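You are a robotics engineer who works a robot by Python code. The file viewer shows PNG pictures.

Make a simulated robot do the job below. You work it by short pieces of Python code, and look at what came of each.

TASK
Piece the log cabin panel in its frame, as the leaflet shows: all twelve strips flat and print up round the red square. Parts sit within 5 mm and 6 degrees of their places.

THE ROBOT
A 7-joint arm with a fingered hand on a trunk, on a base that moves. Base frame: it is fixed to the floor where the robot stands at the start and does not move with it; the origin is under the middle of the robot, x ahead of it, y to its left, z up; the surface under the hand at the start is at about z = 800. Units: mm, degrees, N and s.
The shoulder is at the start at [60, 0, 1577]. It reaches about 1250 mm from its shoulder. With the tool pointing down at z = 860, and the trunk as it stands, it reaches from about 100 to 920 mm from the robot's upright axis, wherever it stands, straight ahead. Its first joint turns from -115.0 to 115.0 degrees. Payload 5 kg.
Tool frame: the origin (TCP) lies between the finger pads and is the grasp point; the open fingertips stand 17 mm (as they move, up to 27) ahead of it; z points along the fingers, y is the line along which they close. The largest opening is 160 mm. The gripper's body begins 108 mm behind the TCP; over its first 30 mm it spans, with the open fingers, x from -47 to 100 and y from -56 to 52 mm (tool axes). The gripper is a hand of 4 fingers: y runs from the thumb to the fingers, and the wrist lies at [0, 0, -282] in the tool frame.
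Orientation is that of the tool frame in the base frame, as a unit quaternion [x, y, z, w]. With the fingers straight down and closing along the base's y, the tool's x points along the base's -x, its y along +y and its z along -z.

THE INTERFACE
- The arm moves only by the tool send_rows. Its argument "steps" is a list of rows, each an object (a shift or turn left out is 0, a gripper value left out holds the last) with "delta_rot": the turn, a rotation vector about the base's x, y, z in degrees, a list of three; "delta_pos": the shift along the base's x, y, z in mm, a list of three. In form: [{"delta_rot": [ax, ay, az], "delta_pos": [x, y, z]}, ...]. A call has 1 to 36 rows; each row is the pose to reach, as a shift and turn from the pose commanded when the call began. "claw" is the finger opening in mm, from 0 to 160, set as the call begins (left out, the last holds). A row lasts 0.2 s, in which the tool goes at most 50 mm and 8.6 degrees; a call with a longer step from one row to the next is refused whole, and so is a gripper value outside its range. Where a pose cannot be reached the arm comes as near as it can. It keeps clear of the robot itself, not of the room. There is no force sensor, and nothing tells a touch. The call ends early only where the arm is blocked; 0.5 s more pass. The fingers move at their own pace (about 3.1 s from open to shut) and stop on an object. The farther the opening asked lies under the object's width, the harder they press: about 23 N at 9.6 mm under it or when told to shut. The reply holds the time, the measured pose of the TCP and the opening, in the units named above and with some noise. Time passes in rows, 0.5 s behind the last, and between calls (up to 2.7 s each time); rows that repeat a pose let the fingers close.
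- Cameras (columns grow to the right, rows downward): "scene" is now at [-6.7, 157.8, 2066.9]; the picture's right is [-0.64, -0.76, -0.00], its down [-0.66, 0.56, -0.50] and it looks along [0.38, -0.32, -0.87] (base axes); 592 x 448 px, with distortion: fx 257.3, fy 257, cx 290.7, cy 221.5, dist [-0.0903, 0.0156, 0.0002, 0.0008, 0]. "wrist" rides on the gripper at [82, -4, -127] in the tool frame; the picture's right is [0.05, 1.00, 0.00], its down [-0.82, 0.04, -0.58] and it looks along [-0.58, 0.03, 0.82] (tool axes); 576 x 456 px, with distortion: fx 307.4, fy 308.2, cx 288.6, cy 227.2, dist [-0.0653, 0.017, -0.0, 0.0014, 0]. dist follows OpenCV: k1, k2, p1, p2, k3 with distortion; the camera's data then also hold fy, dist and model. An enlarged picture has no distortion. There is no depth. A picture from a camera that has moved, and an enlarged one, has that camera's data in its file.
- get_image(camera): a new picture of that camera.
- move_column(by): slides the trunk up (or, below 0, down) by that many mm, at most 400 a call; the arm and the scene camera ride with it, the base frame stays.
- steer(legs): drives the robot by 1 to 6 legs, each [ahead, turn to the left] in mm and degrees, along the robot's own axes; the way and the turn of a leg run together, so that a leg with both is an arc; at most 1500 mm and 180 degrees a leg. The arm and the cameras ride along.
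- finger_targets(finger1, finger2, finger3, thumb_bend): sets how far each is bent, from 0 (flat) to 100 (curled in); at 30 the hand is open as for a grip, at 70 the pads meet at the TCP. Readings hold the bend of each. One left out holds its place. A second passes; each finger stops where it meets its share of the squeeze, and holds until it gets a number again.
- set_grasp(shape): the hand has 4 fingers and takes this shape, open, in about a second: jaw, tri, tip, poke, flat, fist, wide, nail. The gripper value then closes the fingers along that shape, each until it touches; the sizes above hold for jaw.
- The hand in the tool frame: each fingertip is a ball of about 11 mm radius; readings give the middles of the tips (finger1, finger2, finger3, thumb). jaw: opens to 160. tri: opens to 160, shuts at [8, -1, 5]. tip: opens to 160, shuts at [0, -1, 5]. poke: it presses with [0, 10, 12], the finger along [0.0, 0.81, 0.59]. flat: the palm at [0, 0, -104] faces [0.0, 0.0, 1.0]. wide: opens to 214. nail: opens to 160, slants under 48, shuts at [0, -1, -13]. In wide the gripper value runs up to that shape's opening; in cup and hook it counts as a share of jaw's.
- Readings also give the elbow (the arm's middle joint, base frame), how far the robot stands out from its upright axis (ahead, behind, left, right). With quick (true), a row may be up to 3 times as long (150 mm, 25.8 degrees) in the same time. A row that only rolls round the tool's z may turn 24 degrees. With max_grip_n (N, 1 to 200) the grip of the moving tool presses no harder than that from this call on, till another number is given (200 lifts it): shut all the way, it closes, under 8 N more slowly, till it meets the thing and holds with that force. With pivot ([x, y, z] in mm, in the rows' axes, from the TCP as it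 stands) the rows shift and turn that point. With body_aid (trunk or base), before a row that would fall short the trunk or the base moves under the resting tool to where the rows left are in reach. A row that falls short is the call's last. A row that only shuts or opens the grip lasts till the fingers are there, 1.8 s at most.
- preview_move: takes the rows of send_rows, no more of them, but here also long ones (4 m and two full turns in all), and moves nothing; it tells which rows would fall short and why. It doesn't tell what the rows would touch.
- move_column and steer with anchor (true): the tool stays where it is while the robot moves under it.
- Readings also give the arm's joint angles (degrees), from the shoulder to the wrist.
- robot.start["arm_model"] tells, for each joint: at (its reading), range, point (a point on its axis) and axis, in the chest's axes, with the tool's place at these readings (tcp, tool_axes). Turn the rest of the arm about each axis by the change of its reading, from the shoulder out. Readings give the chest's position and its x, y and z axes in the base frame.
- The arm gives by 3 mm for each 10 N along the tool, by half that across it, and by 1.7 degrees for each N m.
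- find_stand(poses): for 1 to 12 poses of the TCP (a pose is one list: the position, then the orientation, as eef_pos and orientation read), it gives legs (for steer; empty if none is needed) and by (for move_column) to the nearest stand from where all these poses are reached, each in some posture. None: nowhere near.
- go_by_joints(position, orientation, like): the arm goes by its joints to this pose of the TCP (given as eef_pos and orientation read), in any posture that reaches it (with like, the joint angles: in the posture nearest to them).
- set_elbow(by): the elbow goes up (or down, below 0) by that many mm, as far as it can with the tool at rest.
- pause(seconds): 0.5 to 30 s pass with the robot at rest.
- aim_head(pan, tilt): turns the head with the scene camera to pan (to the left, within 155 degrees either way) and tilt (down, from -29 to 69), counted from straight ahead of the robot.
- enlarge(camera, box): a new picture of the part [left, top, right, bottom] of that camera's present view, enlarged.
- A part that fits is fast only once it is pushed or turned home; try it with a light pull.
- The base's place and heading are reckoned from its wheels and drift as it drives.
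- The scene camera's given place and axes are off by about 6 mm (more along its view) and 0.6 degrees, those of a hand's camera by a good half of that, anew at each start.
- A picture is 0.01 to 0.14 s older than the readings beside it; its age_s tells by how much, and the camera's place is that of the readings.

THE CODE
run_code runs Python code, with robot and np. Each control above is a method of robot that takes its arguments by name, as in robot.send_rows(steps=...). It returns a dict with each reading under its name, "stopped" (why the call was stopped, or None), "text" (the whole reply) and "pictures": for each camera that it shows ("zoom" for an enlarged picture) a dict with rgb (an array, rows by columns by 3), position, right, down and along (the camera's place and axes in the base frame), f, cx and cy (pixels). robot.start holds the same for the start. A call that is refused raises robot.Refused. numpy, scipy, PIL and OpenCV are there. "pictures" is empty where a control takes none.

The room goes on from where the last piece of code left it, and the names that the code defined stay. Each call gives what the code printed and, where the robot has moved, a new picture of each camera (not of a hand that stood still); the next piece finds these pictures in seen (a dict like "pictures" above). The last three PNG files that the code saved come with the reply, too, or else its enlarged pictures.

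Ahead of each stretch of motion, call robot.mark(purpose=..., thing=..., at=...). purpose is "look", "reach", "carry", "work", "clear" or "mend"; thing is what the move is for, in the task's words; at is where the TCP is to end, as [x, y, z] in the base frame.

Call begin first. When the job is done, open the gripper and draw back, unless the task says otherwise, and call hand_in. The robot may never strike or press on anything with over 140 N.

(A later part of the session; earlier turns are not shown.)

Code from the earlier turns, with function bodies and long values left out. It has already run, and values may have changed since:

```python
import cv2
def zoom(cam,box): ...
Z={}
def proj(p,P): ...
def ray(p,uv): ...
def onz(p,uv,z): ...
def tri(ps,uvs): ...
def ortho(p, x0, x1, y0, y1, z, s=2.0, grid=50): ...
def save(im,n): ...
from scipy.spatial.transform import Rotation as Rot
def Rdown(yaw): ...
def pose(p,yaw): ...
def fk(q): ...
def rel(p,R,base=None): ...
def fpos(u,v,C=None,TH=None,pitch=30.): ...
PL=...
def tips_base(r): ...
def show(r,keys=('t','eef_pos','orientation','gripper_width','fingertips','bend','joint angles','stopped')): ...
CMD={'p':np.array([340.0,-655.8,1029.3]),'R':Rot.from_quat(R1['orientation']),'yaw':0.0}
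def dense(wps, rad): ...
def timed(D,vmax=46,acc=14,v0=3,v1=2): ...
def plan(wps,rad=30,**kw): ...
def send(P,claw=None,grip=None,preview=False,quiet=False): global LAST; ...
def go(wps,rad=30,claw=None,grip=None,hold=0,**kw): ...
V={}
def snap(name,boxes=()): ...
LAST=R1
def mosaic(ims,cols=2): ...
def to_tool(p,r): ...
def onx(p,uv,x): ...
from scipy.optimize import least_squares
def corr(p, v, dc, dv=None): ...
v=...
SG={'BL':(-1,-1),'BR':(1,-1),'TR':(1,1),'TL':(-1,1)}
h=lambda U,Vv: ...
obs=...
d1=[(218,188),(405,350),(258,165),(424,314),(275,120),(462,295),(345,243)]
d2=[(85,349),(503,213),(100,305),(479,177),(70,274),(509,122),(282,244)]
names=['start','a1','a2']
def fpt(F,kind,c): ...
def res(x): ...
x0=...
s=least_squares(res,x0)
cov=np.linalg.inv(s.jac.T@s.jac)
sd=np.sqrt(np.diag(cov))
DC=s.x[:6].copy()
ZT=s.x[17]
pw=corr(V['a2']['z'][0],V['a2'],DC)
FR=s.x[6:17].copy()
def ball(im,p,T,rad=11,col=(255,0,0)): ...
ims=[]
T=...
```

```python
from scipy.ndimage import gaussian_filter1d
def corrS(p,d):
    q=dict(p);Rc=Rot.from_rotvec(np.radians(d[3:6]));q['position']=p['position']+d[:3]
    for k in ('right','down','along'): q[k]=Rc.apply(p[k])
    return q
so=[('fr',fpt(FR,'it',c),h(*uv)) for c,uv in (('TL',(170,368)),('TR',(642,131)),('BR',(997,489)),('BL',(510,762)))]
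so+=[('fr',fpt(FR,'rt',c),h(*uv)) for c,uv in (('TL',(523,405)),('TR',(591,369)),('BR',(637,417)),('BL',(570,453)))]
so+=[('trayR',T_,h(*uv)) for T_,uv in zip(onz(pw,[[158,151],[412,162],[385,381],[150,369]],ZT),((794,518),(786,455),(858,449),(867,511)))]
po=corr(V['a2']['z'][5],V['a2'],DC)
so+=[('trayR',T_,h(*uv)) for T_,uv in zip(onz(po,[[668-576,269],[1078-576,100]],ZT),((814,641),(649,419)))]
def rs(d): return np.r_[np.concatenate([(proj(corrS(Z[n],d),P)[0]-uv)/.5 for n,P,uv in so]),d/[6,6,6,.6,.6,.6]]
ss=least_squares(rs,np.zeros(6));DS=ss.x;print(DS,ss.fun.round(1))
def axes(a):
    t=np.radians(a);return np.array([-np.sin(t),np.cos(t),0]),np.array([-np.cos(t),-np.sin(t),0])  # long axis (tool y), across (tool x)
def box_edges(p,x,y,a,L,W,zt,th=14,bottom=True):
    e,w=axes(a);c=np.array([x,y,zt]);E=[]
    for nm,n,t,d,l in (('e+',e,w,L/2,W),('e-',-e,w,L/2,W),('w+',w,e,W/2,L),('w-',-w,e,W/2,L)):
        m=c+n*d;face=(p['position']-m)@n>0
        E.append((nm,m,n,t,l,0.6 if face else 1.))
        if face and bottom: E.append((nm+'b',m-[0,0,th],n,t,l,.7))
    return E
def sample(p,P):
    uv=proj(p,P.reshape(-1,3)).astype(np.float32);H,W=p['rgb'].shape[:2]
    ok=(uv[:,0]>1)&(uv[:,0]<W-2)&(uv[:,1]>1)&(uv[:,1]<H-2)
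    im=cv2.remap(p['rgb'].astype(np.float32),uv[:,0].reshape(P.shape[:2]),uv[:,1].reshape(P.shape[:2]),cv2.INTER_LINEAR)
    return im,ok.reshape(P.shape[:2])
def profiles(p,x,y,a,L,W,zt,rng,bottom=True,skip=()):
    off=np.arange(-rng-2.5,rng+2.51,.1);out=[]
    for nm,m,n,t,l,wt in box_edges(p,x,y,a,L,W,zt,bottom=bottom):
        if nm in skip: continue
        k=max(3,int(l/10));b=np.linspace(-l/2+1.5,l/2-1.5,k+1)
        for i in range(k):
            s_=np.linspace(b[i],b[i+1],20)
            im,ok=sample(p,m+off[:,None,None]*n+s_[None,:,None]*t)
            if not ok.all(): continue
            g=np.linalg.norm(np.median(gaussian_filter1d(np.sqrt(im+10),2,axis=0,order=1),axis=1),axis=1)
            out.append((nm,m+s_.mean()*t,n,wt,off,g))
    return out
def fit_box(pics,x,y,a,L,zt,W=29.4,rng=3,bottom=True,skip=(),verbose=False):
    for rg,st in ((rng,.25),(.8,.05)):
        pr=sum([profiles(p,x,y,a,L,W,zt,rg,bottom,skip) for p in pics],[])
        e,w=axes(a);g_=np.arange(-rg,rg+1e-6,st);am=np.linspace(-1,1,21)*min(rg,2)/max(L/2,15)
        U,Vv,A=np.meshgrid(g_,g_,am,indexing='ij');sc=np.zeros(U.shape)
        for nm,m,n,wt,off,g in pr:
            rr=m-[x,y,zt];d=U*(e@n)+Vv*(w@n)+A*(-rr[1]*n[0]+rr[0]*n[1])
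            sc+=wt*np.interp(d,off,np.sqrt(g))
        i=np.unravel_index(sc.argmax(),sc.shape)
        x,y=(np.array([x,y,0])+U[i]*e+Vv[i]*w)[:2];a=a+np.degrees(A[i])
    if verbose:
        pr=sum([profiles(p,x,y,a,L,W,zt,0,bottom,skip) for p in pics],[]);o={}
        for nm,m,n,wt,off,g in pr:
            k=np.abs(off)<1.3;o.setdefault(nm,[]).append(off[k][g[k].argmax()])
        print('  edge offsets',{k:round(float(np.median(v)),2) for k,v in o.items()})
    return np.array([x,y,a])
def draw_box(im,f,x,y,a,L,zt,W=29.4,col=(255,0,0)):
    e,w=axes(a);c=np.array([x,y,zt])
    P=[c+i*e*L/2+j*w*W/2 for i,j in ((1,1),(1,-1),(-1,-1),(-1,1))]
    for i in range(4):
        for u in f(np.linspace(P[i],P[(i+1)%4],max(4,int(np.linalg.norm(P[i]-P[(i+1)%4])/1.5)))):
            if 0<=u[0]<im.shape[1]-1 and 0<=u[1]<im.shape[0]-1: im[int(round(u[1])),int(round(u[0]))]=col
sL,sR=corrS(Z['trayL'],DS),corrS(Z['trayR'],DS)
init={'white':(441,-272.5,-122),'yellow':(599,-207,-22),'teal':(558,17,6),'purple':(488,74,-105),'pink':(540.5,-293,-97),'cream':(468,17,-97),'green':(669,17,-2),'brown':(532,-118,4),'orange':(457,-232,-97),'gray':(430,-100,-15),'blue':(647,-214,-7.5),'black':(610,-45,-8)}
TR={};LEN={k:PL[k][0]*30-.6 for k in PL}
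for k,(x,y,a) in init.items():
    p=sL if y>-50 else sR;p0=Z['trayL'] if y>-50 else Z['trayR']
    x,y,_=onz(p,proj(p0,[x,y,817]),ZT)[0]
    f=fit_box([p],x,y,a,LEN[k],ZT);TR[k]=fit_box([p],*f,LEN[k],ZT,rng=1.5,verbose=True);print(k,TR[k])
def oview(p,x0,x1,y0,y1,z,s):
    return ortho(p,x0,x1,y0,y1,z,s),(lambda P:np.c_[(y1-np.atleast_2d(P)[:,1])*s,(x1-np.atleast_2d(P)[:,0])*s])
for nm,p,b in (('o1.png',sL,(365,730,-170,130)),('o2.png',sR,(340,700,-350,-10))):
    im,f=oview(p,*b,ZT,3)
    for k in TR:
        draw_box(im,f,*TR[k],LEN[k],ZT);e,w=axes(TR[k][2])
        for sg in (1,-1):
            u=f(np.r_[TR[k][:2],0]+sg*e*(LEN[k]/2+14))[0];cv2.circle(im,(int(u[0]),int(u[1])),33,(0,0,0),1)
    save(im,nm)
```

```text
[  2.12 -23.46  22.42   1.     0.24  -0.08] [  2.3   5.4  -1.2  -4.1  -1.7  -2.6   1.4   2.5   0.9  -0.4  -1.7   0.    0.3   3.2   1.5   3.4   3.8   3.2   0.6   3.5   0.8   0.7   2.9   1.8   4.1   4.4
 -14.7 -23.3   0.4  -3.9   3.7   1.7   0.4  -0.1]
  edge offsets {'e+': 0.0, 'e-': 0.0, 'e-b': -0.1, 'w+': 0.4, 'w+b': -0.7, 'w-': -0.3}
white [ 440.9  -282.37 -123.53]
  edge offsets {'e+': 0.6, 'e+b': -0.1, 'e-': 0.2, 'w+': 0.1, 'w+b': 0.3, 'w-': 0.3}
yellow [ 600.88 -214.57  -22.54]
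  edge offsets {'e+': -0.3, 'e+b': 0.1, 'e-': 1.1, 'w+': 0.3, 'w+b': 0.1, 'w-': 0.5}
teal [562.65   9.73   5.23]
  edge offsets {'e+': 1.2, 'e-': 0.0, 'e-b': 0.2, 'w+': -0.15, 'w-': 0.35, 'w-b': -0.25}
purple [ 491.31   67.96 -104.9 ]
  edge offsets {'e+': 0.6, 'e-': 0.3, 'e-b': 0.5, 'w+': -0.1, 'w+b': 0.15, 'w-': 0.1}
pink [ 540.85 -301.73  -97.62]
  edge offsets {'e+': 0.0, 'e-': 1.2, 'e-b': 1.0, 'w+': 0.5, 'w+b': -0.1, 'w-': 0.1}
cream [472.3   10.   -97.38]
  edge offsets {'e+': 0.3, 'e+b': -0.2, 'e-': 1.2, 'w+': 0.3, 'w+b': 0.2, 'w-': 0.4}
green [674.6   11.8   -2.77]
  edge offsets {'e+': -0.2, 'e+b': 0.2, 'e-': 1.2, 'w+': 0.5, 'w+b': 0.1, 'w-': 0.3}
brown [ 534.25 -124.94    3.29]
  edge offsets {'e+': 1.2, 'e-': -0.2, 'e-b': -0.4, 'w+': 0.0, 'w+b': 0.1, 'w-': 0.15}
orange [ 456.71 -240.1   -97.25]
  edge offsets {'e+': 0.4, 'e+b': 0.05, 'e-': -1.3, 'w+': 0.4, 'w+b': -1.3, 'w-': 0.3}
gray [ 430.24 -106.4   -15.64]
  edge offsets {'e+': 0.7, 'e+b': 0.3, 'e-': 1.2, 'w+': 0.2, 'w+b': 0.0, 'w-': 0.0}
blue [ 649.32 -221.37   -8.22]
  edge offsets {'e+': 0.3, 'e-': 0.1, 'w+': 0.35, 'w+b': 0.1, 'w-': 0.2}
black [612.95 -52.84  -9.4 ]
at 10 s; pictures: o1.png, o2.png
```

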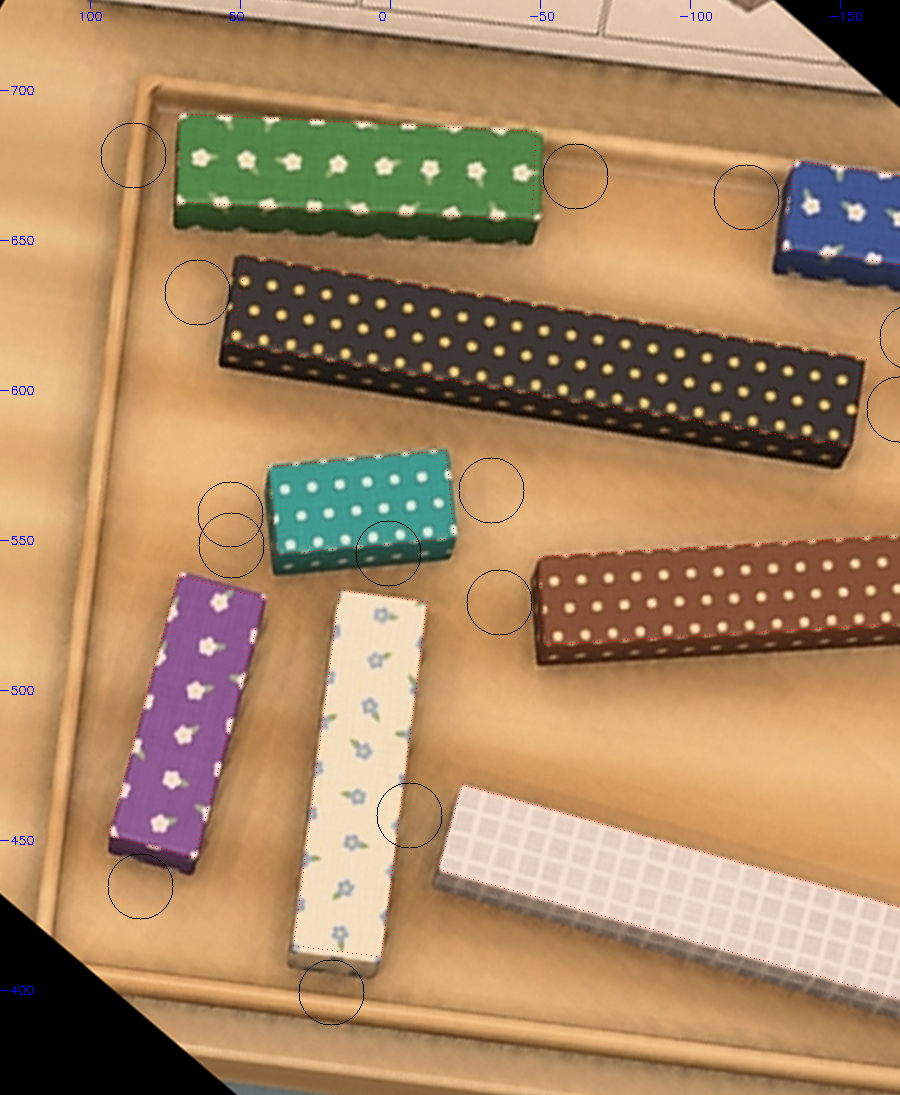

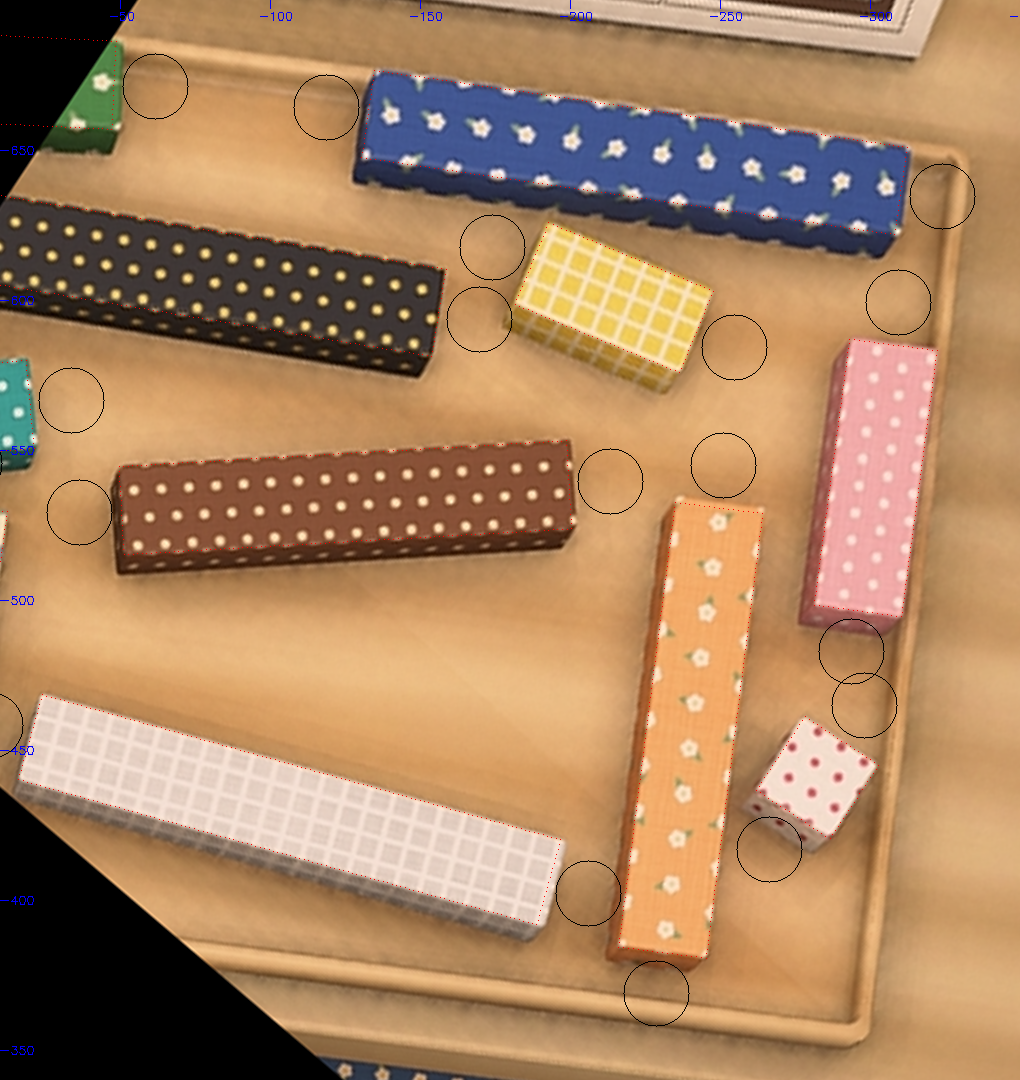

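```python
so[-1]=('trayR',so[-1][1],h(630,391))
ss=least_squares(rs,np.zeros(6));DS=ss.x;print(DS,ss.fun.round(1))
sL,sR=corrS(Z['trayL'],DS),corrS(Z['trayR'],DS)
for k,(x,y,a) in init.items():
    p=sL if y>-50 else sR;p0=Z['trayL'] if y>-50 else Z['trayR']
    x,y,_=onz(p,proj(p0,[x,y,817]),ZT)[0]
    f=fit_box([p],x,y,a,LEN[k],ZT);TR[k]=fit_box([p],*f,LEN[k],ZT,rng=1.5,verbose=True);print(k,TR[k])
print('wrist:')
cz=lambda n,i:corr(V[n]['z'][i],V[n],DC)
for k,ps in (('white',[cz('a2',0)]),('pink',[cz('a2',1)]),('pink',[cz('a1',0)]),('orange',[cz('a2',5)])):
    print(k,fit_box(ps,*TR[k],LEN[k],ZT,verbose=True))
# rim: ortho views at the tray floor from two sides
ims=[ortho(p,400,560,-335,-245,808,5,10) for p in (cz('a2',5),cz('a1',0),sR)]
save(mosaic(ims,3),'o1.png')
```

```text
[ 0.58 -8.04  0.14 -0.14  0.03  0.06] [-0.4  0.8 -0.5 -1.3  0.1  0.6 -0.2 -0.7  0.7 -2.  -1.4 -0.7  0.7  2.6  1.5  1.9  0.9 -0.  -2.2  0.1 -1.3 -2.1  0.8 -0.9  1.1  1.6  0.1 -0.2  0.1 -1.3  0.
 -0.2  0.1  0.1]
  edge offsets {'e+': -0.1, 'e-': 0.0, 'e-b': -0.5, 'w+': 0.2, 'w+b': -1.3, 'w-': -0.1}
white [ 439.28 -282.02 -122.31]
  edge offsets {'e+': 0.5, 'e+b': -0.6, 'e-': -0.1, 'w+': 0.1, 'w+b': 0.0, 'w-': 0.2}
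yellow [ 596.78 -214.56  -22.  ]
  edge offsets {'e+': 0.2, 'e+b': 0.0, 'e-': 0.2, 'w+': 0.2, 'w+b': -0.1, 'w-': 0.0}
teal [556.26   7.02   5.92]
  edge offsets {'e+': 0.1, 'e-': 0.2, 'e-b': 0.0, 'w+': -0.2, 'w-': 0.0, 'w-b': -0.4}
purple [ 485.72   64.42 -104.79]
  edge offsets {'e+': 0.2, 'e-': 0.1, 'e-b': 0.1, 'w+': 0.0, 'w+b': -0.1, 'w-': -0.15}
pink [ 538.5  -301.54  -97.51]
  edge offsets {'e+': 0.3, 'e-': 0.1, 'e-b': 0.3, 'w+': 0.3, 'w+b': -0.6, 'w-': -0.2}
cream [465.95   7.71 -97.38]
  edge offsets {'e+': 1.0, 'e+b': 0.2, 'e-': 0.4, 'w+': 0.2, 'w+b': 0.0, 'w-': 0.1}
green [666.47   8.19  -1.92]
  edge offsets {'e+': 0.1, 'e+b': 0.2, 'e-': 0.1, 'w+': 0.4, 'w+b': -0.1, 'w-': 0.0}
brown [ 529.87 -126.6     4.06]
  edge offsets {'e+': 0.1, 'e-': 0.0, 'e-b': -0.4, 'w+': 0.1, 'w+b': -0.2, 'w-': 0.0}
orange [ 455.35 -240.3   -97.31]
  edge offsets {'e+': 0.3, 'e+b': -0.3, 'e-': 0.2, 'w+': 0.2, 'w+b': 0.4, 'w-': 0.2}
gray [ 426.45 -108.62  -15.  ]
  edge offsets {'e+': 0.9, 'e+b': 0.2, 'e-': 0.0, 'w+': -0.1, 'w+b': -0.3, 'w-': -0.2}
blue [ 644.67 -222.29   -7.37]
  edge offsets {'e+': 0.4, 'e+b': 0.2, 'e-': 0.5, 'w+': 0.2, 'w+b': -0.2, 'w-': -0.15}
black [606.81 -52.52  -8.61]
wrist:
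  edge offsets {'e+': 0.1, 'e-': 0.1, 'w+': 0.3, 'w+b': -0.1, 'w-': 0.0}
white [ 439.85 -282.14 -122.76]
  edge offsets {'e+': 0.0, 'e-': 0.2, 'e-b': -0.1, 'w+': 0.1, 'w+b': -0.45, 'w-': 0.1}
pink [ 539.07 -302.22  -98.03]
  edge offsets {'e+': 0.0, 'e-': 0.0, 'e-b': -0.1, 'w+': 0.0, 'w-': -0.3, 'w-b': 0.0}
pink [ 539.4  -302.42  -98.03]
  edge offsets {'e+': 0.0, 'e-': 0.2, 'w+': 0.05, 'w+b': 0.0, 'w-': 0.0}
orange [ 456.33 -240.57  -97.61]
at 10 s; pictures: o1.png
```

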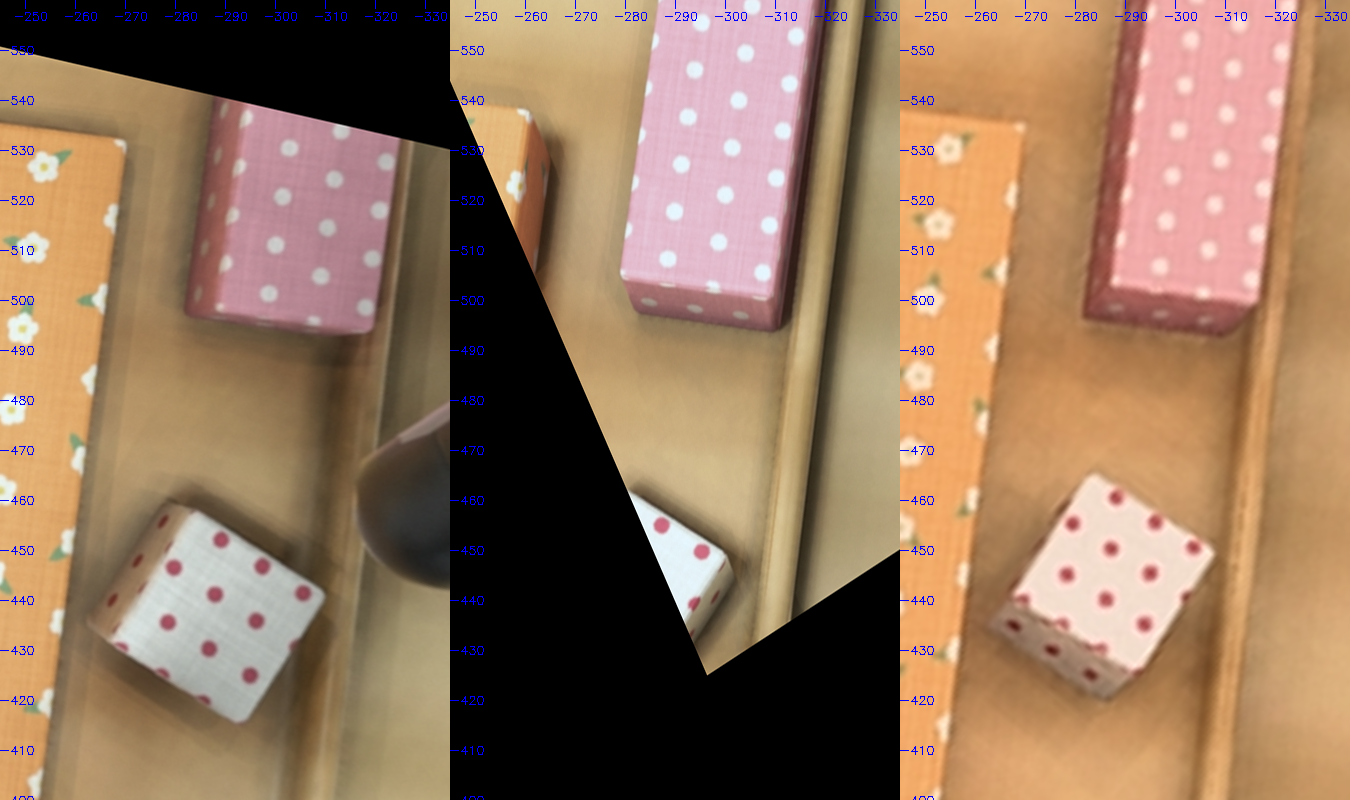

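```python
TR['white']=np.array([439.85,-282.14,-122.76]);TR['pink']=np.array([539.2,-302.3,-98.0]);TR['orange']=np.array([456.3,-240.6,-97.6])
def tcp_for(x,y,a,z,off=1.0):
    e,w=axes(a);return [x+off*e[0],y+off*e[1],z,a]
g=np.array(tcp_for(*TR['white'],824.3));g[:2]-=[.6,.3]
robot.mark(purpose='reach',thing='white square strip',at=[float(v) for v in g[:3]])
r=go([g+[0,0,22,0],g],rad=15,claw=40,acc=6,v1=1)
print(r['fingertips'],r['bend'])
v=snap('a3',[[190,150,390,308]])
```

```text
rows 6 t 11.3 cmd [ 440.1 -283.   824.3 -122.8] meas-cmd [ 1.6 -0.7  0.5] rot [-0.11  0.2   0.15] w 38.2 tips [0.0, 30.1, 7.1] [0.2, -32.5, 5.0] stopped None
[[29.4, 124.4, -14.7], [0.0, 30.1, 7.1], [-30.0, 121.6, -11.7], [0.2, -32.5, 5.0]] [2.0, 60.0, 3.0, 60.0]
at 11 s; pictures: scene, wrist, 100_zoom.png
```

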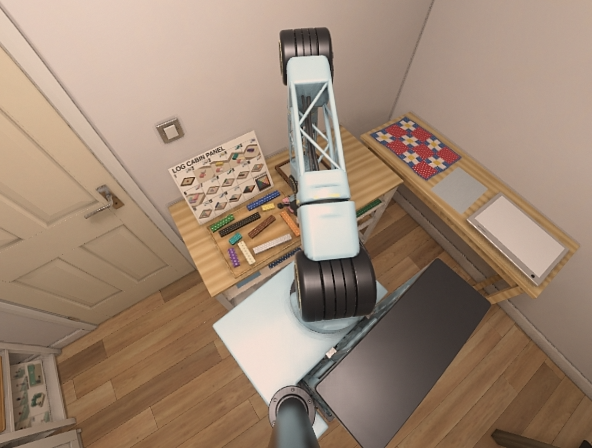

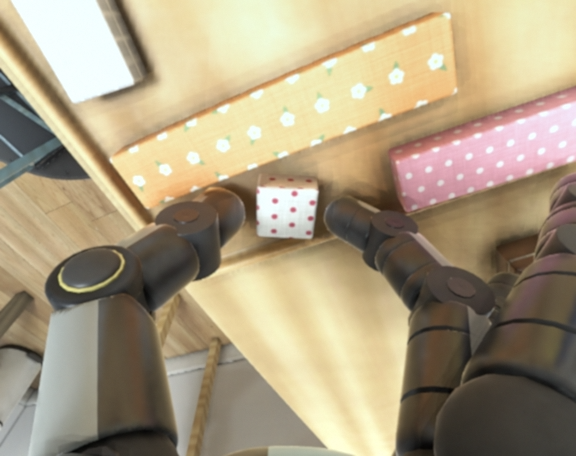

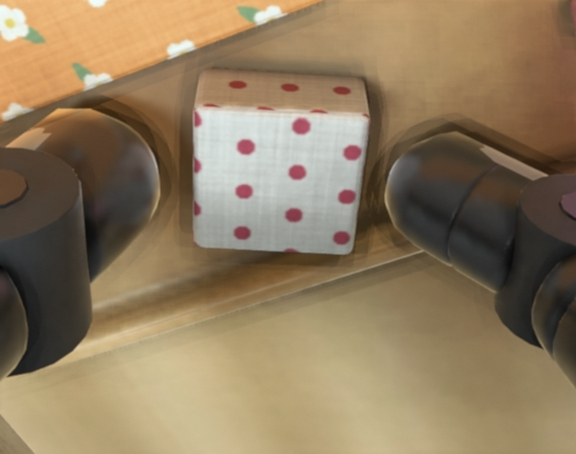

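```python
V['a3']['Rt']=Rot.from_quat(V['a3']['r']['orientation'])
print(fit_box([cz('a3',0)],*TR['white'],LEN['white'],ZT,verbose=True))
V['a3']['z']+= [zoom('wrist',b) for b in ([100,0,470,292],[380,70,576,225],[480,190,576,290])]
print(fit_box([cz('a3',1)],*TR['orange'],LEN['orange'],ZT,verbose=True))
for uv2,uv3 in (((232,212),(246,147)),((369,354),(342,238)),((386,220),(352,153)),((223,346),(242,233))):
    print(tri([cz('a2',0),cz('a3',0)],[uv2,uv3]))
p=cz('a3',0);im=p['rgb'].copy();tb=tips_base(V['a3']['r']);ball(im,p,tb[1]);ball(im,p,tb[3],13);print(tb)
save(mosaic([im,V['a3']['z'][3]['rgb']]),'m1.png')
```

```text
edge offsets {'e+': 0.0, 'e-': -0.1, 'w+': 0.2, 'w+b': -0.3, 'w-': -0.1}
[ 440.28 -281.94 -122.76]
  edge offsets {'e+': -0.1, 'e-': -0.2, 'w+': -0.1, 'w+b': -0.1, 'w-': -0.1}
[ 456.45 -240.62  -97.6 ]
(array([ 438.42, -274.19,  819.39]), [np.float64(0.13403581768964304), np.float64(0.13403581768967182)])
(array([ 443.96, -299.68,  819.49]), [np.float64(0.21219373055657373), np.float64(0.21219373055650712)])
(array([ 454.33, -283.17,  821.37]), [np.float64(0.11810697581005473), np.float64(0.11810697581027535)])
(array([ 428.37, -289.64,  819.47]), [np.float64(0.1381174486395277), np.float64(0.13811744863936282)])
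[[ 562.38 -325.96  839.16]
 [ 467.03 -299.94  817.64]
 [ 528.   -374.49  836.37]
 [ 414.42 -266.02  819.86]]
at 11 s; pictures: m1.png
```

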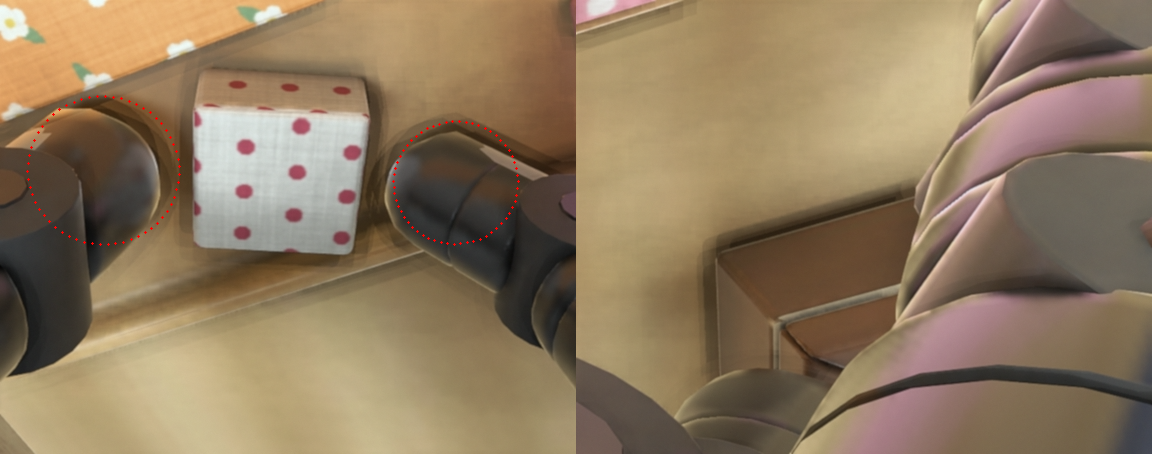

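```python
def here(): return np.array([*CMD['p'],CMD['yaw']])
r=send([here()],claw=0,grip=8)
print(r['fingertips'],r['bend'])
v=snap('a4',[[190,150,390,308]]);v['Rt']=Rot.from_quat(v['r']['orientation'])
print(fit_box([cz('a4',0)],*TR['white'],LEN['white'],ZT,verbose=True))
```

```text
rows 1 t 12.4 cmd [ 440.1 -283.   824.3 -122.8] meas-cmd [ 1.5 -0.6  0.6] rot [-0.21  0.15  0.15] w 25.8 tips [0.2, 23.0, 5.9] [-0.2, -24.6, 4.2] stopped None
[[30.1, 120.4, -10.3], [0.2, 23.0, 5.9], [-29.9, 119.9, -10.9], [-0.2, -24.6, 4.2]] [6.0, 64.0, 6.0, 63.0]
  edge offsets {'e+': 0.0, 'e-': 0.0, 'w+': 0.3, 'w+b': 0.0, 'w-': 0.1}
[ 439.78 -282.16 -122.3 ]
at 12 s; pictures: scene, wrist, 107_zoom.png
```

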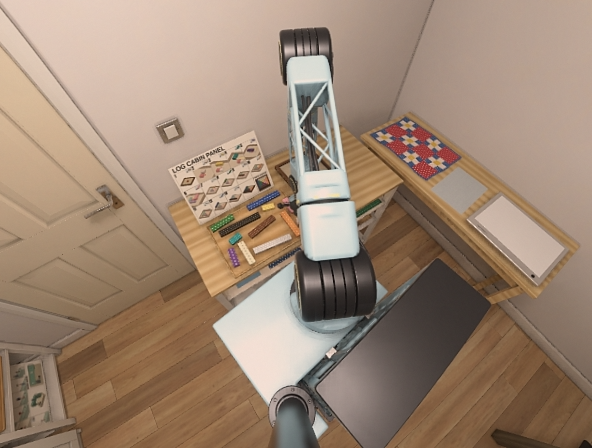

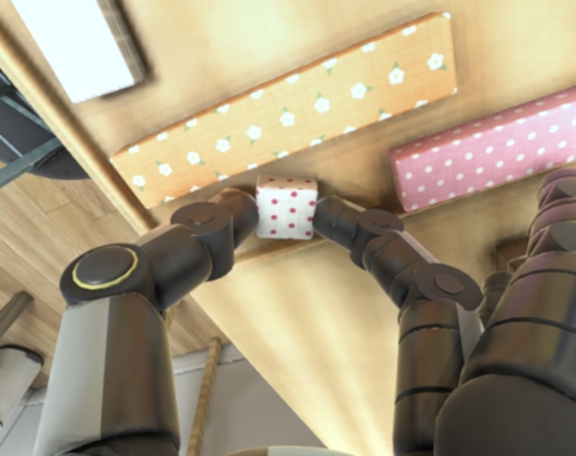

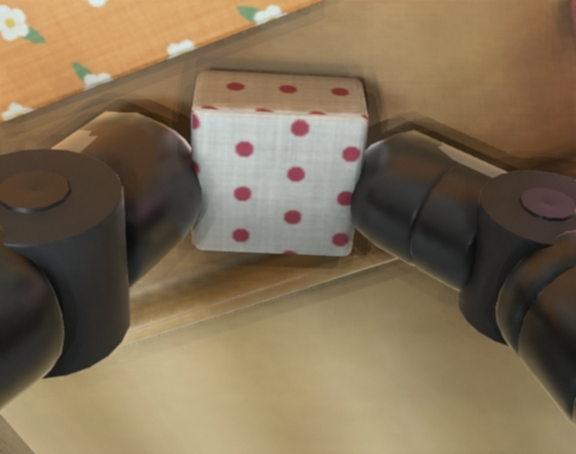

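```python
C=FR[:2].copy();TH=FR[2];ZF=FR[5];ZR=FR[10]
def meas(r=None):
    r=r or LAST;R=Rot.from_quat(r['orientation']);y=R.apply([0,1,0])
    return np.array([*r['eef_pos'],np.degrees(np.arctan2(-y[0],y[1]))])
P=fpos(1.08,0);tgt=np.array(tcp_for(*P,TH-90,858))
robot.mark(purpose='carry',thing='white square strip',at=[float(tgt[0]),float(tgt[1]),837.0])
a=here()
r=go([a+[0,0,62,0],tgt+[0,0,28,0],tgt],rad=[(35,70),(70,22)],acc=10)
v=snap('b1',[[190,90,390,248],[0,0,576,456]]);v['Rt']=Rot.from_quat(v['r']['orientation'])
```

```text
rows 14 t 15.6 cmd [ 644.7 -543.3  858.   -95.8] meas-cmd [ 0.9  0.4 -1.8] rot [-0.25 -0.23 -0.1 ] w 25.5 tips [0.2, 23.0, 5.9] [-0.2, -24.6, 4.2] stopped None
at 16 s; pictures: scene, wrist, 111_zoom.png, 112_zoom.png
```

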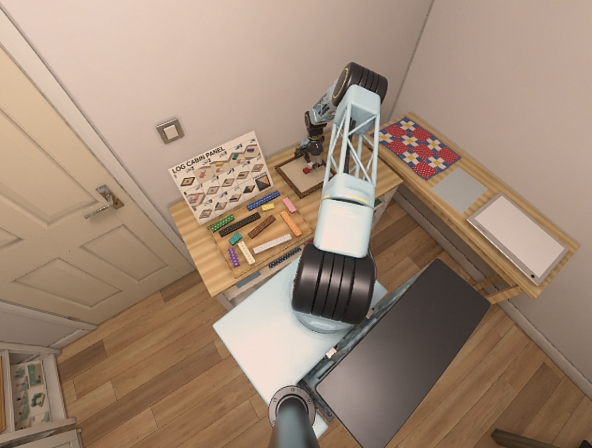

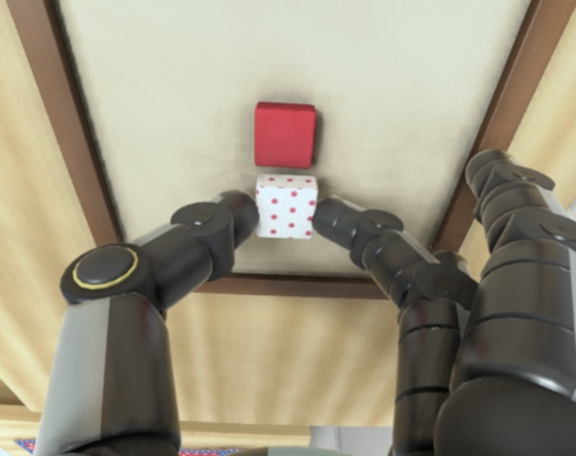

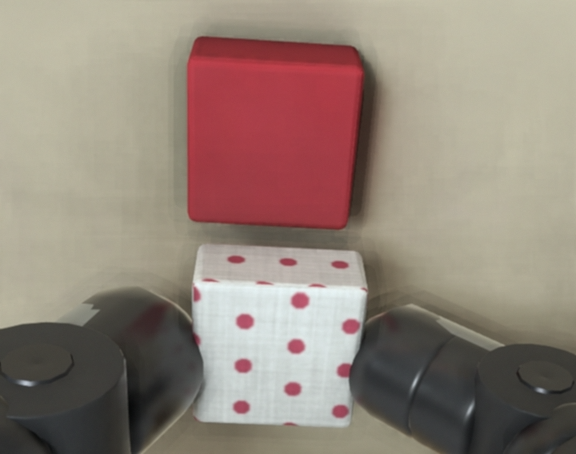

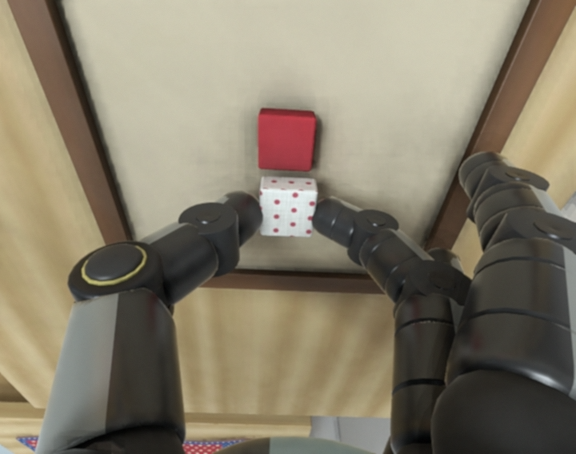

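```python
V['b1']['z']+=[zoom('wrist',b) for b in ([0,0,260,206],[376,0,576,158],[170,200,420,398])]
def edge_pts(p,m,n,t,l,rng=2.0,seg=12,check=None):
    off=np.arange(-rng,rng+.01,.05);k=max(2,int(l/seg));b=np.linspace(-l/2+2,l/2-2,k+1);o=[]
    for i in range(k):
        s_=np.linspace(b[i],b[i+1],20);im,ok=sample(p,m+off[:,None,None]*n+s_[None,:,None]*t)
        if not ok.all(): continue
        if check is not None and not check(im): continue
        g=np.linalg.norm(np.median(gaussian_filter1d(np.sqrt(im+10),4,axis=0,order=1),axis=1),axis=1);j=g.argmax()
        if 3<j<len(off)-4: o.append(proj(p,m+off[j]*n+s_.mean()*t)[0])
    return o
def frame_line(F,side,cam):
    cx,cy,th,hi,zt,zf=F[:6];t=np.radians(th);up=np.array([np.cos(t),np.sin(t),0]);rt=np.array([np.sin(t),-np.cos(t),0])
    n,tt={'T':(up,rt),'B':(-up,rt),'R':(rt,up),'L':(-rt,up)}[side]
    m=np.array([cx,cy,0])+n*hi;m[2]=zf if (cam-m)@n<0 else zt
    return m,n,tt,2*hi
def is_frame(im):
    a=im[:8].reshape(-1,3);b=im[-8:].reshape(-1,3)
    return a.min(0).mean()>115 and np.ptp(a,axis=0).max()<45 and b.max(0).mean()<135 and (b[:,0]-b[:,2]).min()>8 and np.ptp(b,axis=0).max()<50
EO=[]
def add_frame(n,idx):
    for i in idx:
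        p=cz(n,i)
        for sd_ in 'TBRL':
            pts=edge_pts(p,*frame_line(FR,sd_,p['position']),rng=2.5,check=is_frame)
            if pts: EO.append((n,i,'frame',sd_,np.array(pts)))
def add_box(n,i,k,pose_,zt,skip=()):
    p=cz(n,i)
    for nm,m,nn,t,l,wt in box_edges(p,*pose_,LEN[k],29.5,zt):
        if wt==.6 or nm in skip: continue
        pts=edge_pts(p,m,nn,t,l,rng=1.2,seg=9)
        if pts: EO.append((n,i,k,nm,np.array(pts)))
LEN={k:PL[k][0]*30-.5 for k in PL};LEN['red']=29.5
RED=fit_box([cz('b1',0)],*C,TH-90,29.5,ZR,verbose=True);print('red',RED,C)
add_frame('start',[0]);add_frame('a1',[1,2]);add_frame('a2',[2]);add_frame('b1',[2,3,4])
add_box('b1',0,'red',RED,ZR);add_box('start',0,'red',RED,ZR)
add_box('a2',0,'white',TR['white'],ZT);add_box('a3',0,'white',TR['white'],ZT);add_box('a2',1,'pink',TR['pink'],ZT);add_box('a1',0,'pink',TR['pink'],ZT);add_box('a2',5,'orange',TR['orange'],ZT);add_box('a3',1,'orange',TR['orange'],ZT)
print([(a,c,d,len(e)) for a,b,c,d,e in EO])
def line_res(p,uv,m,t):
    d=ray(p,uv);nn=np.cross(d,t);nn/=np.linalg.norm(nn,axis=1)[:,None];return nn@(m-p['position'])
def BA(objs,verbose=True):
    vs=sorted({e[0] for e in EO}|{'start','a1','a2'});ks=list(objs)
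    def un(x):
        return x[:6],x[6:12],x[12],x[13],x[14:14+3*len(ks)].reshape(-1,3),x[14+3*len(ks):14+3*len(ks)+6*len(vs)].reshape(-1,6),x[14+3*len(ks)+6*len(vs):].reshape(-1,2)
    def rs(x):
        dc,F,zt,W,O,dv,D=un(x);o=[]
        for n,i,k,nm,uv in EO:
            p=corr(V[n]['z'][i],V[n],dc,dv[vs.index(n)])
            if k=='frame': m,_,t,_=frame_line(F,nm,p['position'])
            else:
                kk=k.rstrip('_');z=F[5]+14 if (k=='red' or k.endswith('_')) else zt
                _,m,_,t,_,_=[e for e in box_edges(p,*O[ks.index(k)],LEN[kk]-29.5+W,W,z) if e[0]==nm][0]
            o.append(line_res(p,uv,m,t)/(.2*np.sqrt(max(1,len(uv)/3))))
        P=np.c_[D,np.full(len(D),zt)]
        o.append((proj(corr(V['a1']['z'][0],V['a1'],dc,dv[vs.index('a1')]),P)-d1).ravel()/.7)
        o.append((proj(corr(V['a2']['z'][1],V['a2'],dc,dv[vs.index('a2')]),P)-d2).ravel()/.7)
        o+=[dc/[2,2,2,.3,.3,.3],(dv/[.3,.3,.3,.05,.05,.05]).ravel(),[(F[4]-F[5]-5)/.3]]
        return np.concatenate(o)
    x0=np.r_[DC,FR[:6],ZT,29.5,np.array([objs[k] for k in ks]).ravel(),np.zeros(6*len(vs)),onz(cz('a2',1),d2,ZT)[:,:2].ravel()]
    s=least_squares(rs,x0,loss='soft_l1');sd=np.sqrt(np.diag(np.linalg.inv(s.jac.T@s.jac)))
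    dc,F,zt,W,O,dv,D=un(s.x)
    if verbose:
        print('dc',dc,sd[:6]);print('F',F,sd[6:12]);print('zt',zt,'W',W,'rms',np.sqrt(np.mean(s.fun**2)));print(dict(zip(ks,O)));print(vs);print(dv)
    return dc,F,zt,W,dict(zip(ks,O))
out=BA({'red':RED,'white':TR['white'],'pink':TR['pink'],'orange':TR['orange']})
```

```text
edge offsets {'e+': 0.1, 'e-': 0.0, 'w+': 0.2, 'w+b': 0.1, 'w-': 0.2}
red [ 644.16 -512.85  -95.82] [ 647.02 -510.98]
[('start', 'frame', 'T', 2), ('start', 'frame', 'B', 15), ('start', 'frame', 'R', 16), ('a1', 'frame', 'B', 3), ('a1', 'frame', 'L', 6), ('a1', 'frame', 'B', 6), ('a1', 'frame', 'R', 4), ('a2', 'frame', 'B', 1), ('a2', 'frame', 'L', 2), ('b1', 'frame', 'B', 5), ('b1', 'frame', 'T', 3), ('b1', 'frame', 'R', 2), ('b1', 'red', 'e+', 3), ('b1', 'red', 'e-', 3), ('b1', 'red', 'w+b', 3), ('b1', 'red', 'w-', 3), ('start', 'red', 'e+', 3), ('start', 'red', 'e-b', 3), ('start', 'red', 'w+', 3), ('start', 'red', 'w-b', 3), ('a2', 'white', 'e+', 3), ('a2', 'white', 'e-', 3), ('a2', 'white', 'w+b', 3), ('a2', 'white', 'w-', 3), ('a3', 'white', 'e+', 3), ('a3', 'white', 'e-', 3), ('a3', 'white', 'w+b', 3), ('a3', 'white', 'w-', 3), ('a2', 'pink', 'e+', 3), ('a2', 'pink', 'e-b', 3), ('a2', 'pink', 'w+b', 9), ('a2', 'pink', 'w-', 9), ('a1', 'pink', 'e+', 3), ('a1', 'pink', 'e-b', 3), ('a1', 'pink', 'w+', 9), ('a1', 'pink', 'w-b', 9), ('a2', 'orange', 'e+', 3), ('a2', 'orange', 'e-', 3), ('a2', 'orange', 'w+b', 16), ('a2', 'orange', 'w-', 16), ('a3', 'orange', 'e+', 3), ('a3', 'orange', 'e-', 3), ('a3', 'orange', 'w+b', 16), ('a3', 'orange', 'w-', 16)]
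dc [ 3.35  0.46 -0.01  0.02 -0.2  -0.2 ] [0.51 0.61 2.   0.08 0.07 0.08]
F [ 646.76 -511.71   -6.28  105.53  826.05  821.35] [0.4  0.39 0.1  0.19 2.05 2.07]
zt 822.377610802068 W 29.393557247261526 rms 0.506491818883907
{'red': array([ 645.74, -511.74,  -96.31]), 'white': array([ 441.77, -281.92, -123.09]), 'pink': array([ 540.7 , -302.76,  -98.15]), 'orange': array([ 458.28, -240.35,  -97.84])}
['a1', 'a2', 'a3', 'b1', 'start']
[[-0.16 -0.74 -0.09 -0.03  0.02 -0.02]
 [ 0.26  0.04 -0.23  0.01 -0.03  0.02]
 [-0.05  0.02  0.2  -0.01 -0.   -0.01]
 [ 0.03  0.1   0.54 -0.02  0.02  0.  ]
 [-0.03  0.14 -0.18  0.02  0.02  0.02]]
at 16 s; pictures: 114_zoom.png, 115_zoom.png, 116_zoom.png
```

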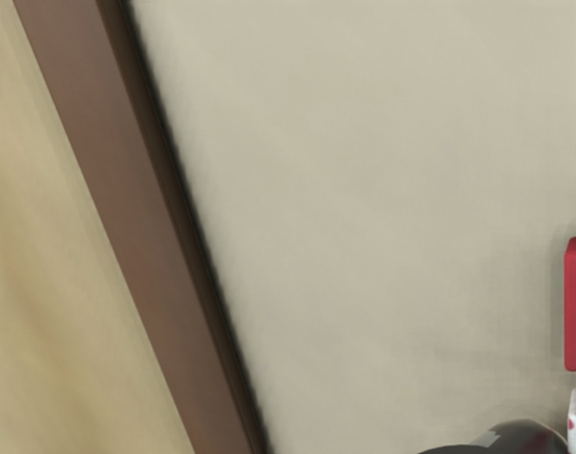

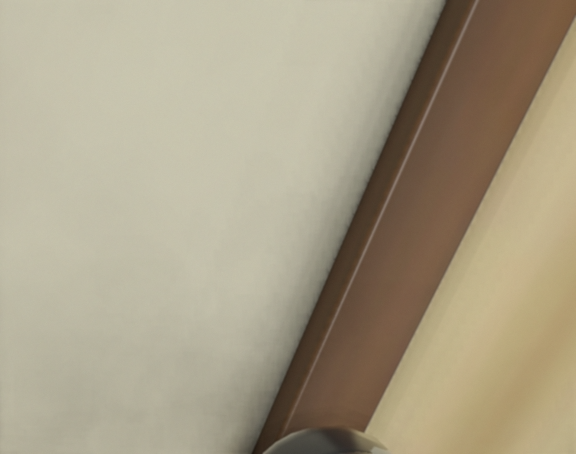

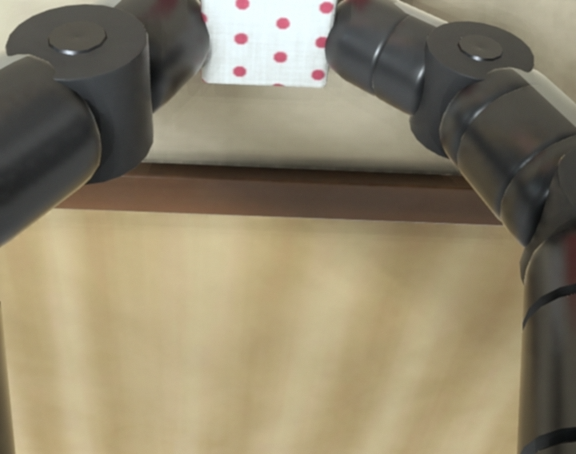

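```python
DC,F6,ZT,WW,O=out;FR[:6]=F6;ZF=F6[5];ZR=ZF+14;TH=-6.29;C=O['red'][:2].copy();RED=O['red']
for k in ('pink','orange'): TR[k]=O[k]
def snap(name,boxes=()):
    v={'r':{k:x for k,x in LAST.items() if k!='pictures'},'cmd':(CMD['p'].copy(),CMD['yaw'])}
    v['Rt']=Rot.from_quat(v['r']['orientation'])
    v['full']=corr(robot.get_image(camera='wrist')['pictures']['wrist'],v,DC)
    v['z']=[zoom('wrist',b) for b in boxes]
    V[name]=v;return v
def uvw(x,y,a=None):
    t=np.radians(TH);d=np.array([x,y])-C;return np.array([d@[np.sin(t),-np.cos(t)],d@[np.cos(t),np.sin(t)]])
def dirs():
    t=np.radians(TH);return np.array([np.sin(t),-np.cos(t),0,0]),np.array([np.cos(t),np.sin(t),0,0])
RT,UP=dirs()
def target(k,pitch=29.7):
    n,uv,vert,_,_=PL[k];return np.array([*fpos(*uv,C,TH,pitch),TH-90 if vert else TH])
def cmd_for(held,want,z):
    # commanded pose that brings the held strip from 'held' to 'want' (x,y,yaw), measured TCP height z
    m=meas();da=want[2]-held[2];Rz=Rot.from_euler('z',da,degrees=True)
    tcp=want[:2]+Rz.apply(np.r_[m[:2]-held[:2],0])[:2]
    return here()+np.r_[tcp-m[:2],z-m[2],da]
m=meas();hz=m[2]-2.5
H=fit_box([cz('b1',0)],*(m[:2]-axes(m[3])[0][:2]),m[3],29.5,hz,verbose=True)
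red_here=fit_box([cz('b1',0)],*RED,29.5,ZR,verbose=True)
print(m,H,red_here,uvw(*H[:2]),uvw(*red_here[:2]))
want=target('white');want[:2]+=red_here[:2]-C
c=cmd_for(H,want,ZR+2.5-.3);print(c)
r=go([c+RT*1.8+[0,0,9,0],c+RT*1.8+[0,0,1.2,0],c],rad=[4,1.5],acc=3,v0=2,v1=.5)
v=snap('b2',[[190,90,390,248]])
m=meas();H=fit_box([cz('b2',0)],*want,29.5,ZR,rng=2,skip=('w+b',),verbose=True);red_here=fit_box([cz('b2',0)],*RED,29.5,ZR,rng=2,verbose=True)
print(m,H,red_here,uvw(*H[:2]),uvw(*red_here[:2]))
```

```text
edge offsets {'e+': -0.1, 'e-': -0.2, 'w+': 0.4, 'w+b': 0.3, 'w-': 0.4}
  edge offsets {'e+': 0.1, 'e-': 0.0, 'w+': 0.3, 'w+b': 0.0, 'w-': 0.1}
[ 645.6  -542.9   856.2   -95.91] [ 645.96 -543.73  -92.25] [ 645.66 -511.63  -96.31] [31.78  3.72] [-0.1 -0.1]
[ 641.23 -540.71  839.35  -99.86]
rows 7 t 17.4 cmd [ 641.2 -540.7  839.3  -99.9] meas-cmd [ 0.4 -1.7  1.8] rot [-0.5  -0.12  0.04] w 25.5 tips [0.2, 23.0, 5.9] [-0.2, -24.6, 4.2] stopped None
  edge offsets {'e+': 0.0, 'e-': -0.2, 'w+': 0.0, 'w-': 0.2}
  edge offsets {'e+': -0.1, 'e-': -0.1, 'w+': 0.2, 'w+b': -0.1, 'w-': 0.1}
[ 641.6  -542.4   841.1   -99.82] [ 641.74 -541.75  -94.61] [ 646.01 -512.52  -96.31] [30.27 -0.69] [0.75 0.35]
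at 17 s; pictures: scene, wrist, 119_zoom.png
```

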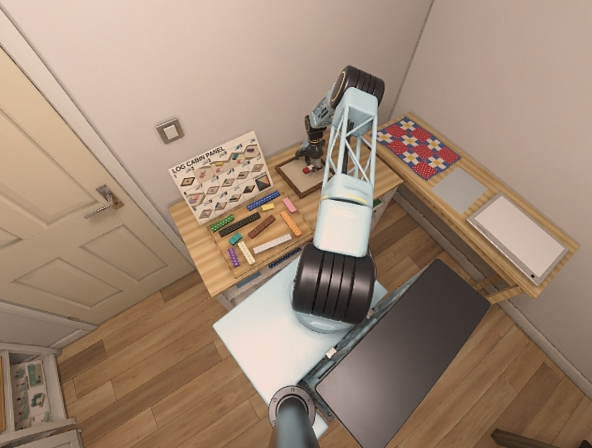

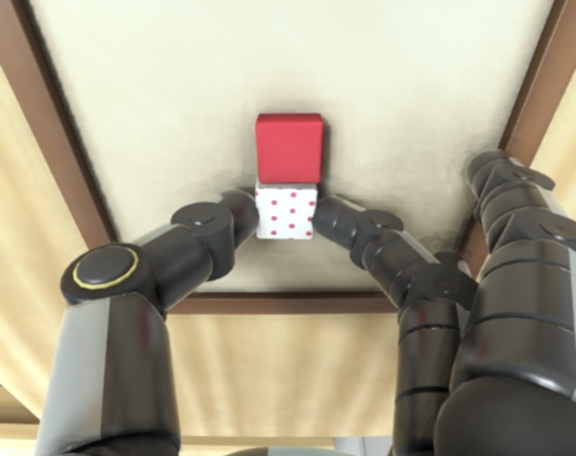

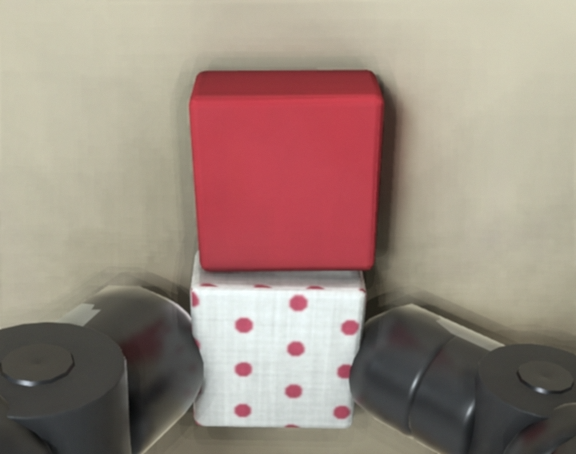

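```python
def inhand(n,i,k,guess,zt,rng=3):
    f=fit_box([cz(n,i)],*guess,LEN[k],zt,rng=rng,verbose=True);r=V[n]['r'];R=V[n]['Rt']
    return R.inv().apply(np.r_[f[:2],zt]-r['eef_pos']),f[2]-meas(r)[3]
def held_pred(IH,r=None):
    r=r or LAST;P=np.array(r['eef_pos'])+Rot.from_quat(r['orientation']).apply(IH[0]);return np.array([P[0],P[1],meas(r)[3]+IH[1]]),P[2]
IH=inhand('a4',0,'white',O['white'],ZT);print(IH)
for n in ('b1','b2'):
    hp,hz=held_pred(IH,V[n]['r']);f=fit_box([cz(n,0)],*hp,29.5,hz,rng=1.5,verbose=True,skip=('w+b',));print(n,hp,hz,f,uvw(*f[:2]))
p=cz('b2',0);im=cv2.resize(p['rgb'],None,fx=2,fy=2,interpolation=cv2.INTER_CUBIC);f2=lambda P:proj(p,P)*2+.5
draw_box(im,f2,*f,29.5,hz,col=(0,0,255));draw_box(im,f2,*red_here,29.5,ZR,col=(0,255,0));save(im,'m1.png')
print(onz(p,[[191,284],[365,289],[353,427],[196,425]],hz))
print(LAST['fingertips'],LAST['joint angles'],LAST['chest position'],V['b1']['r']['joint angles'],V['b1']['r']['chest position'])
```

```text
edge offsets {'e+': 0.0, 'e-': 0.0, 'w+': 0.5, 'w+b': 0.1, 'w-': 0.1}
(array([ 1.32, -1.06,  2.52]), np.float64(-0.012239285571411074))
  edge offsets {'e+': -1.3, 'e-': -0.4, 'w+': 0.5, 'w-': 0.2}
b1 [ 644.69 -541.49  -95.93] 853.6733106069231 [ 645.75 -543.91  -92.6 ] [31.97  3.53]
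  edge offsets {'e+': -0.7, 'e-': -0.9, 'w+': 0.7, 'w-': 0.1}
b2 [ 640.78 -540.94  -99.83] 838.5688141183809 [ 640.55 -543.26  -99.06] [31.9  -1.71]
[[ 628.45 -526.16  838.57]
 [ 657.42 -530.47  838.57]
 [ 653.39 -559.69  838.57]
 [ 624.09 -555.8   838.57]]
[[30.4, 94.2, 3.6], [0.2, 23.0, 5.9], [-30.1, 93.6, 4.8], [-0.2, -24.6, 4.2]] [53.4, 76.6, 18.2, 70.1, -30.3, 37.6, -14.6] [-0.4, -0.2, 1387.8] [54.0, 75.6, 19.6, 70.3, -31.2, 39.0, -17.9] [-0.3, -0.1, 1387.8]
at 17 s; pictures: m1.png
```

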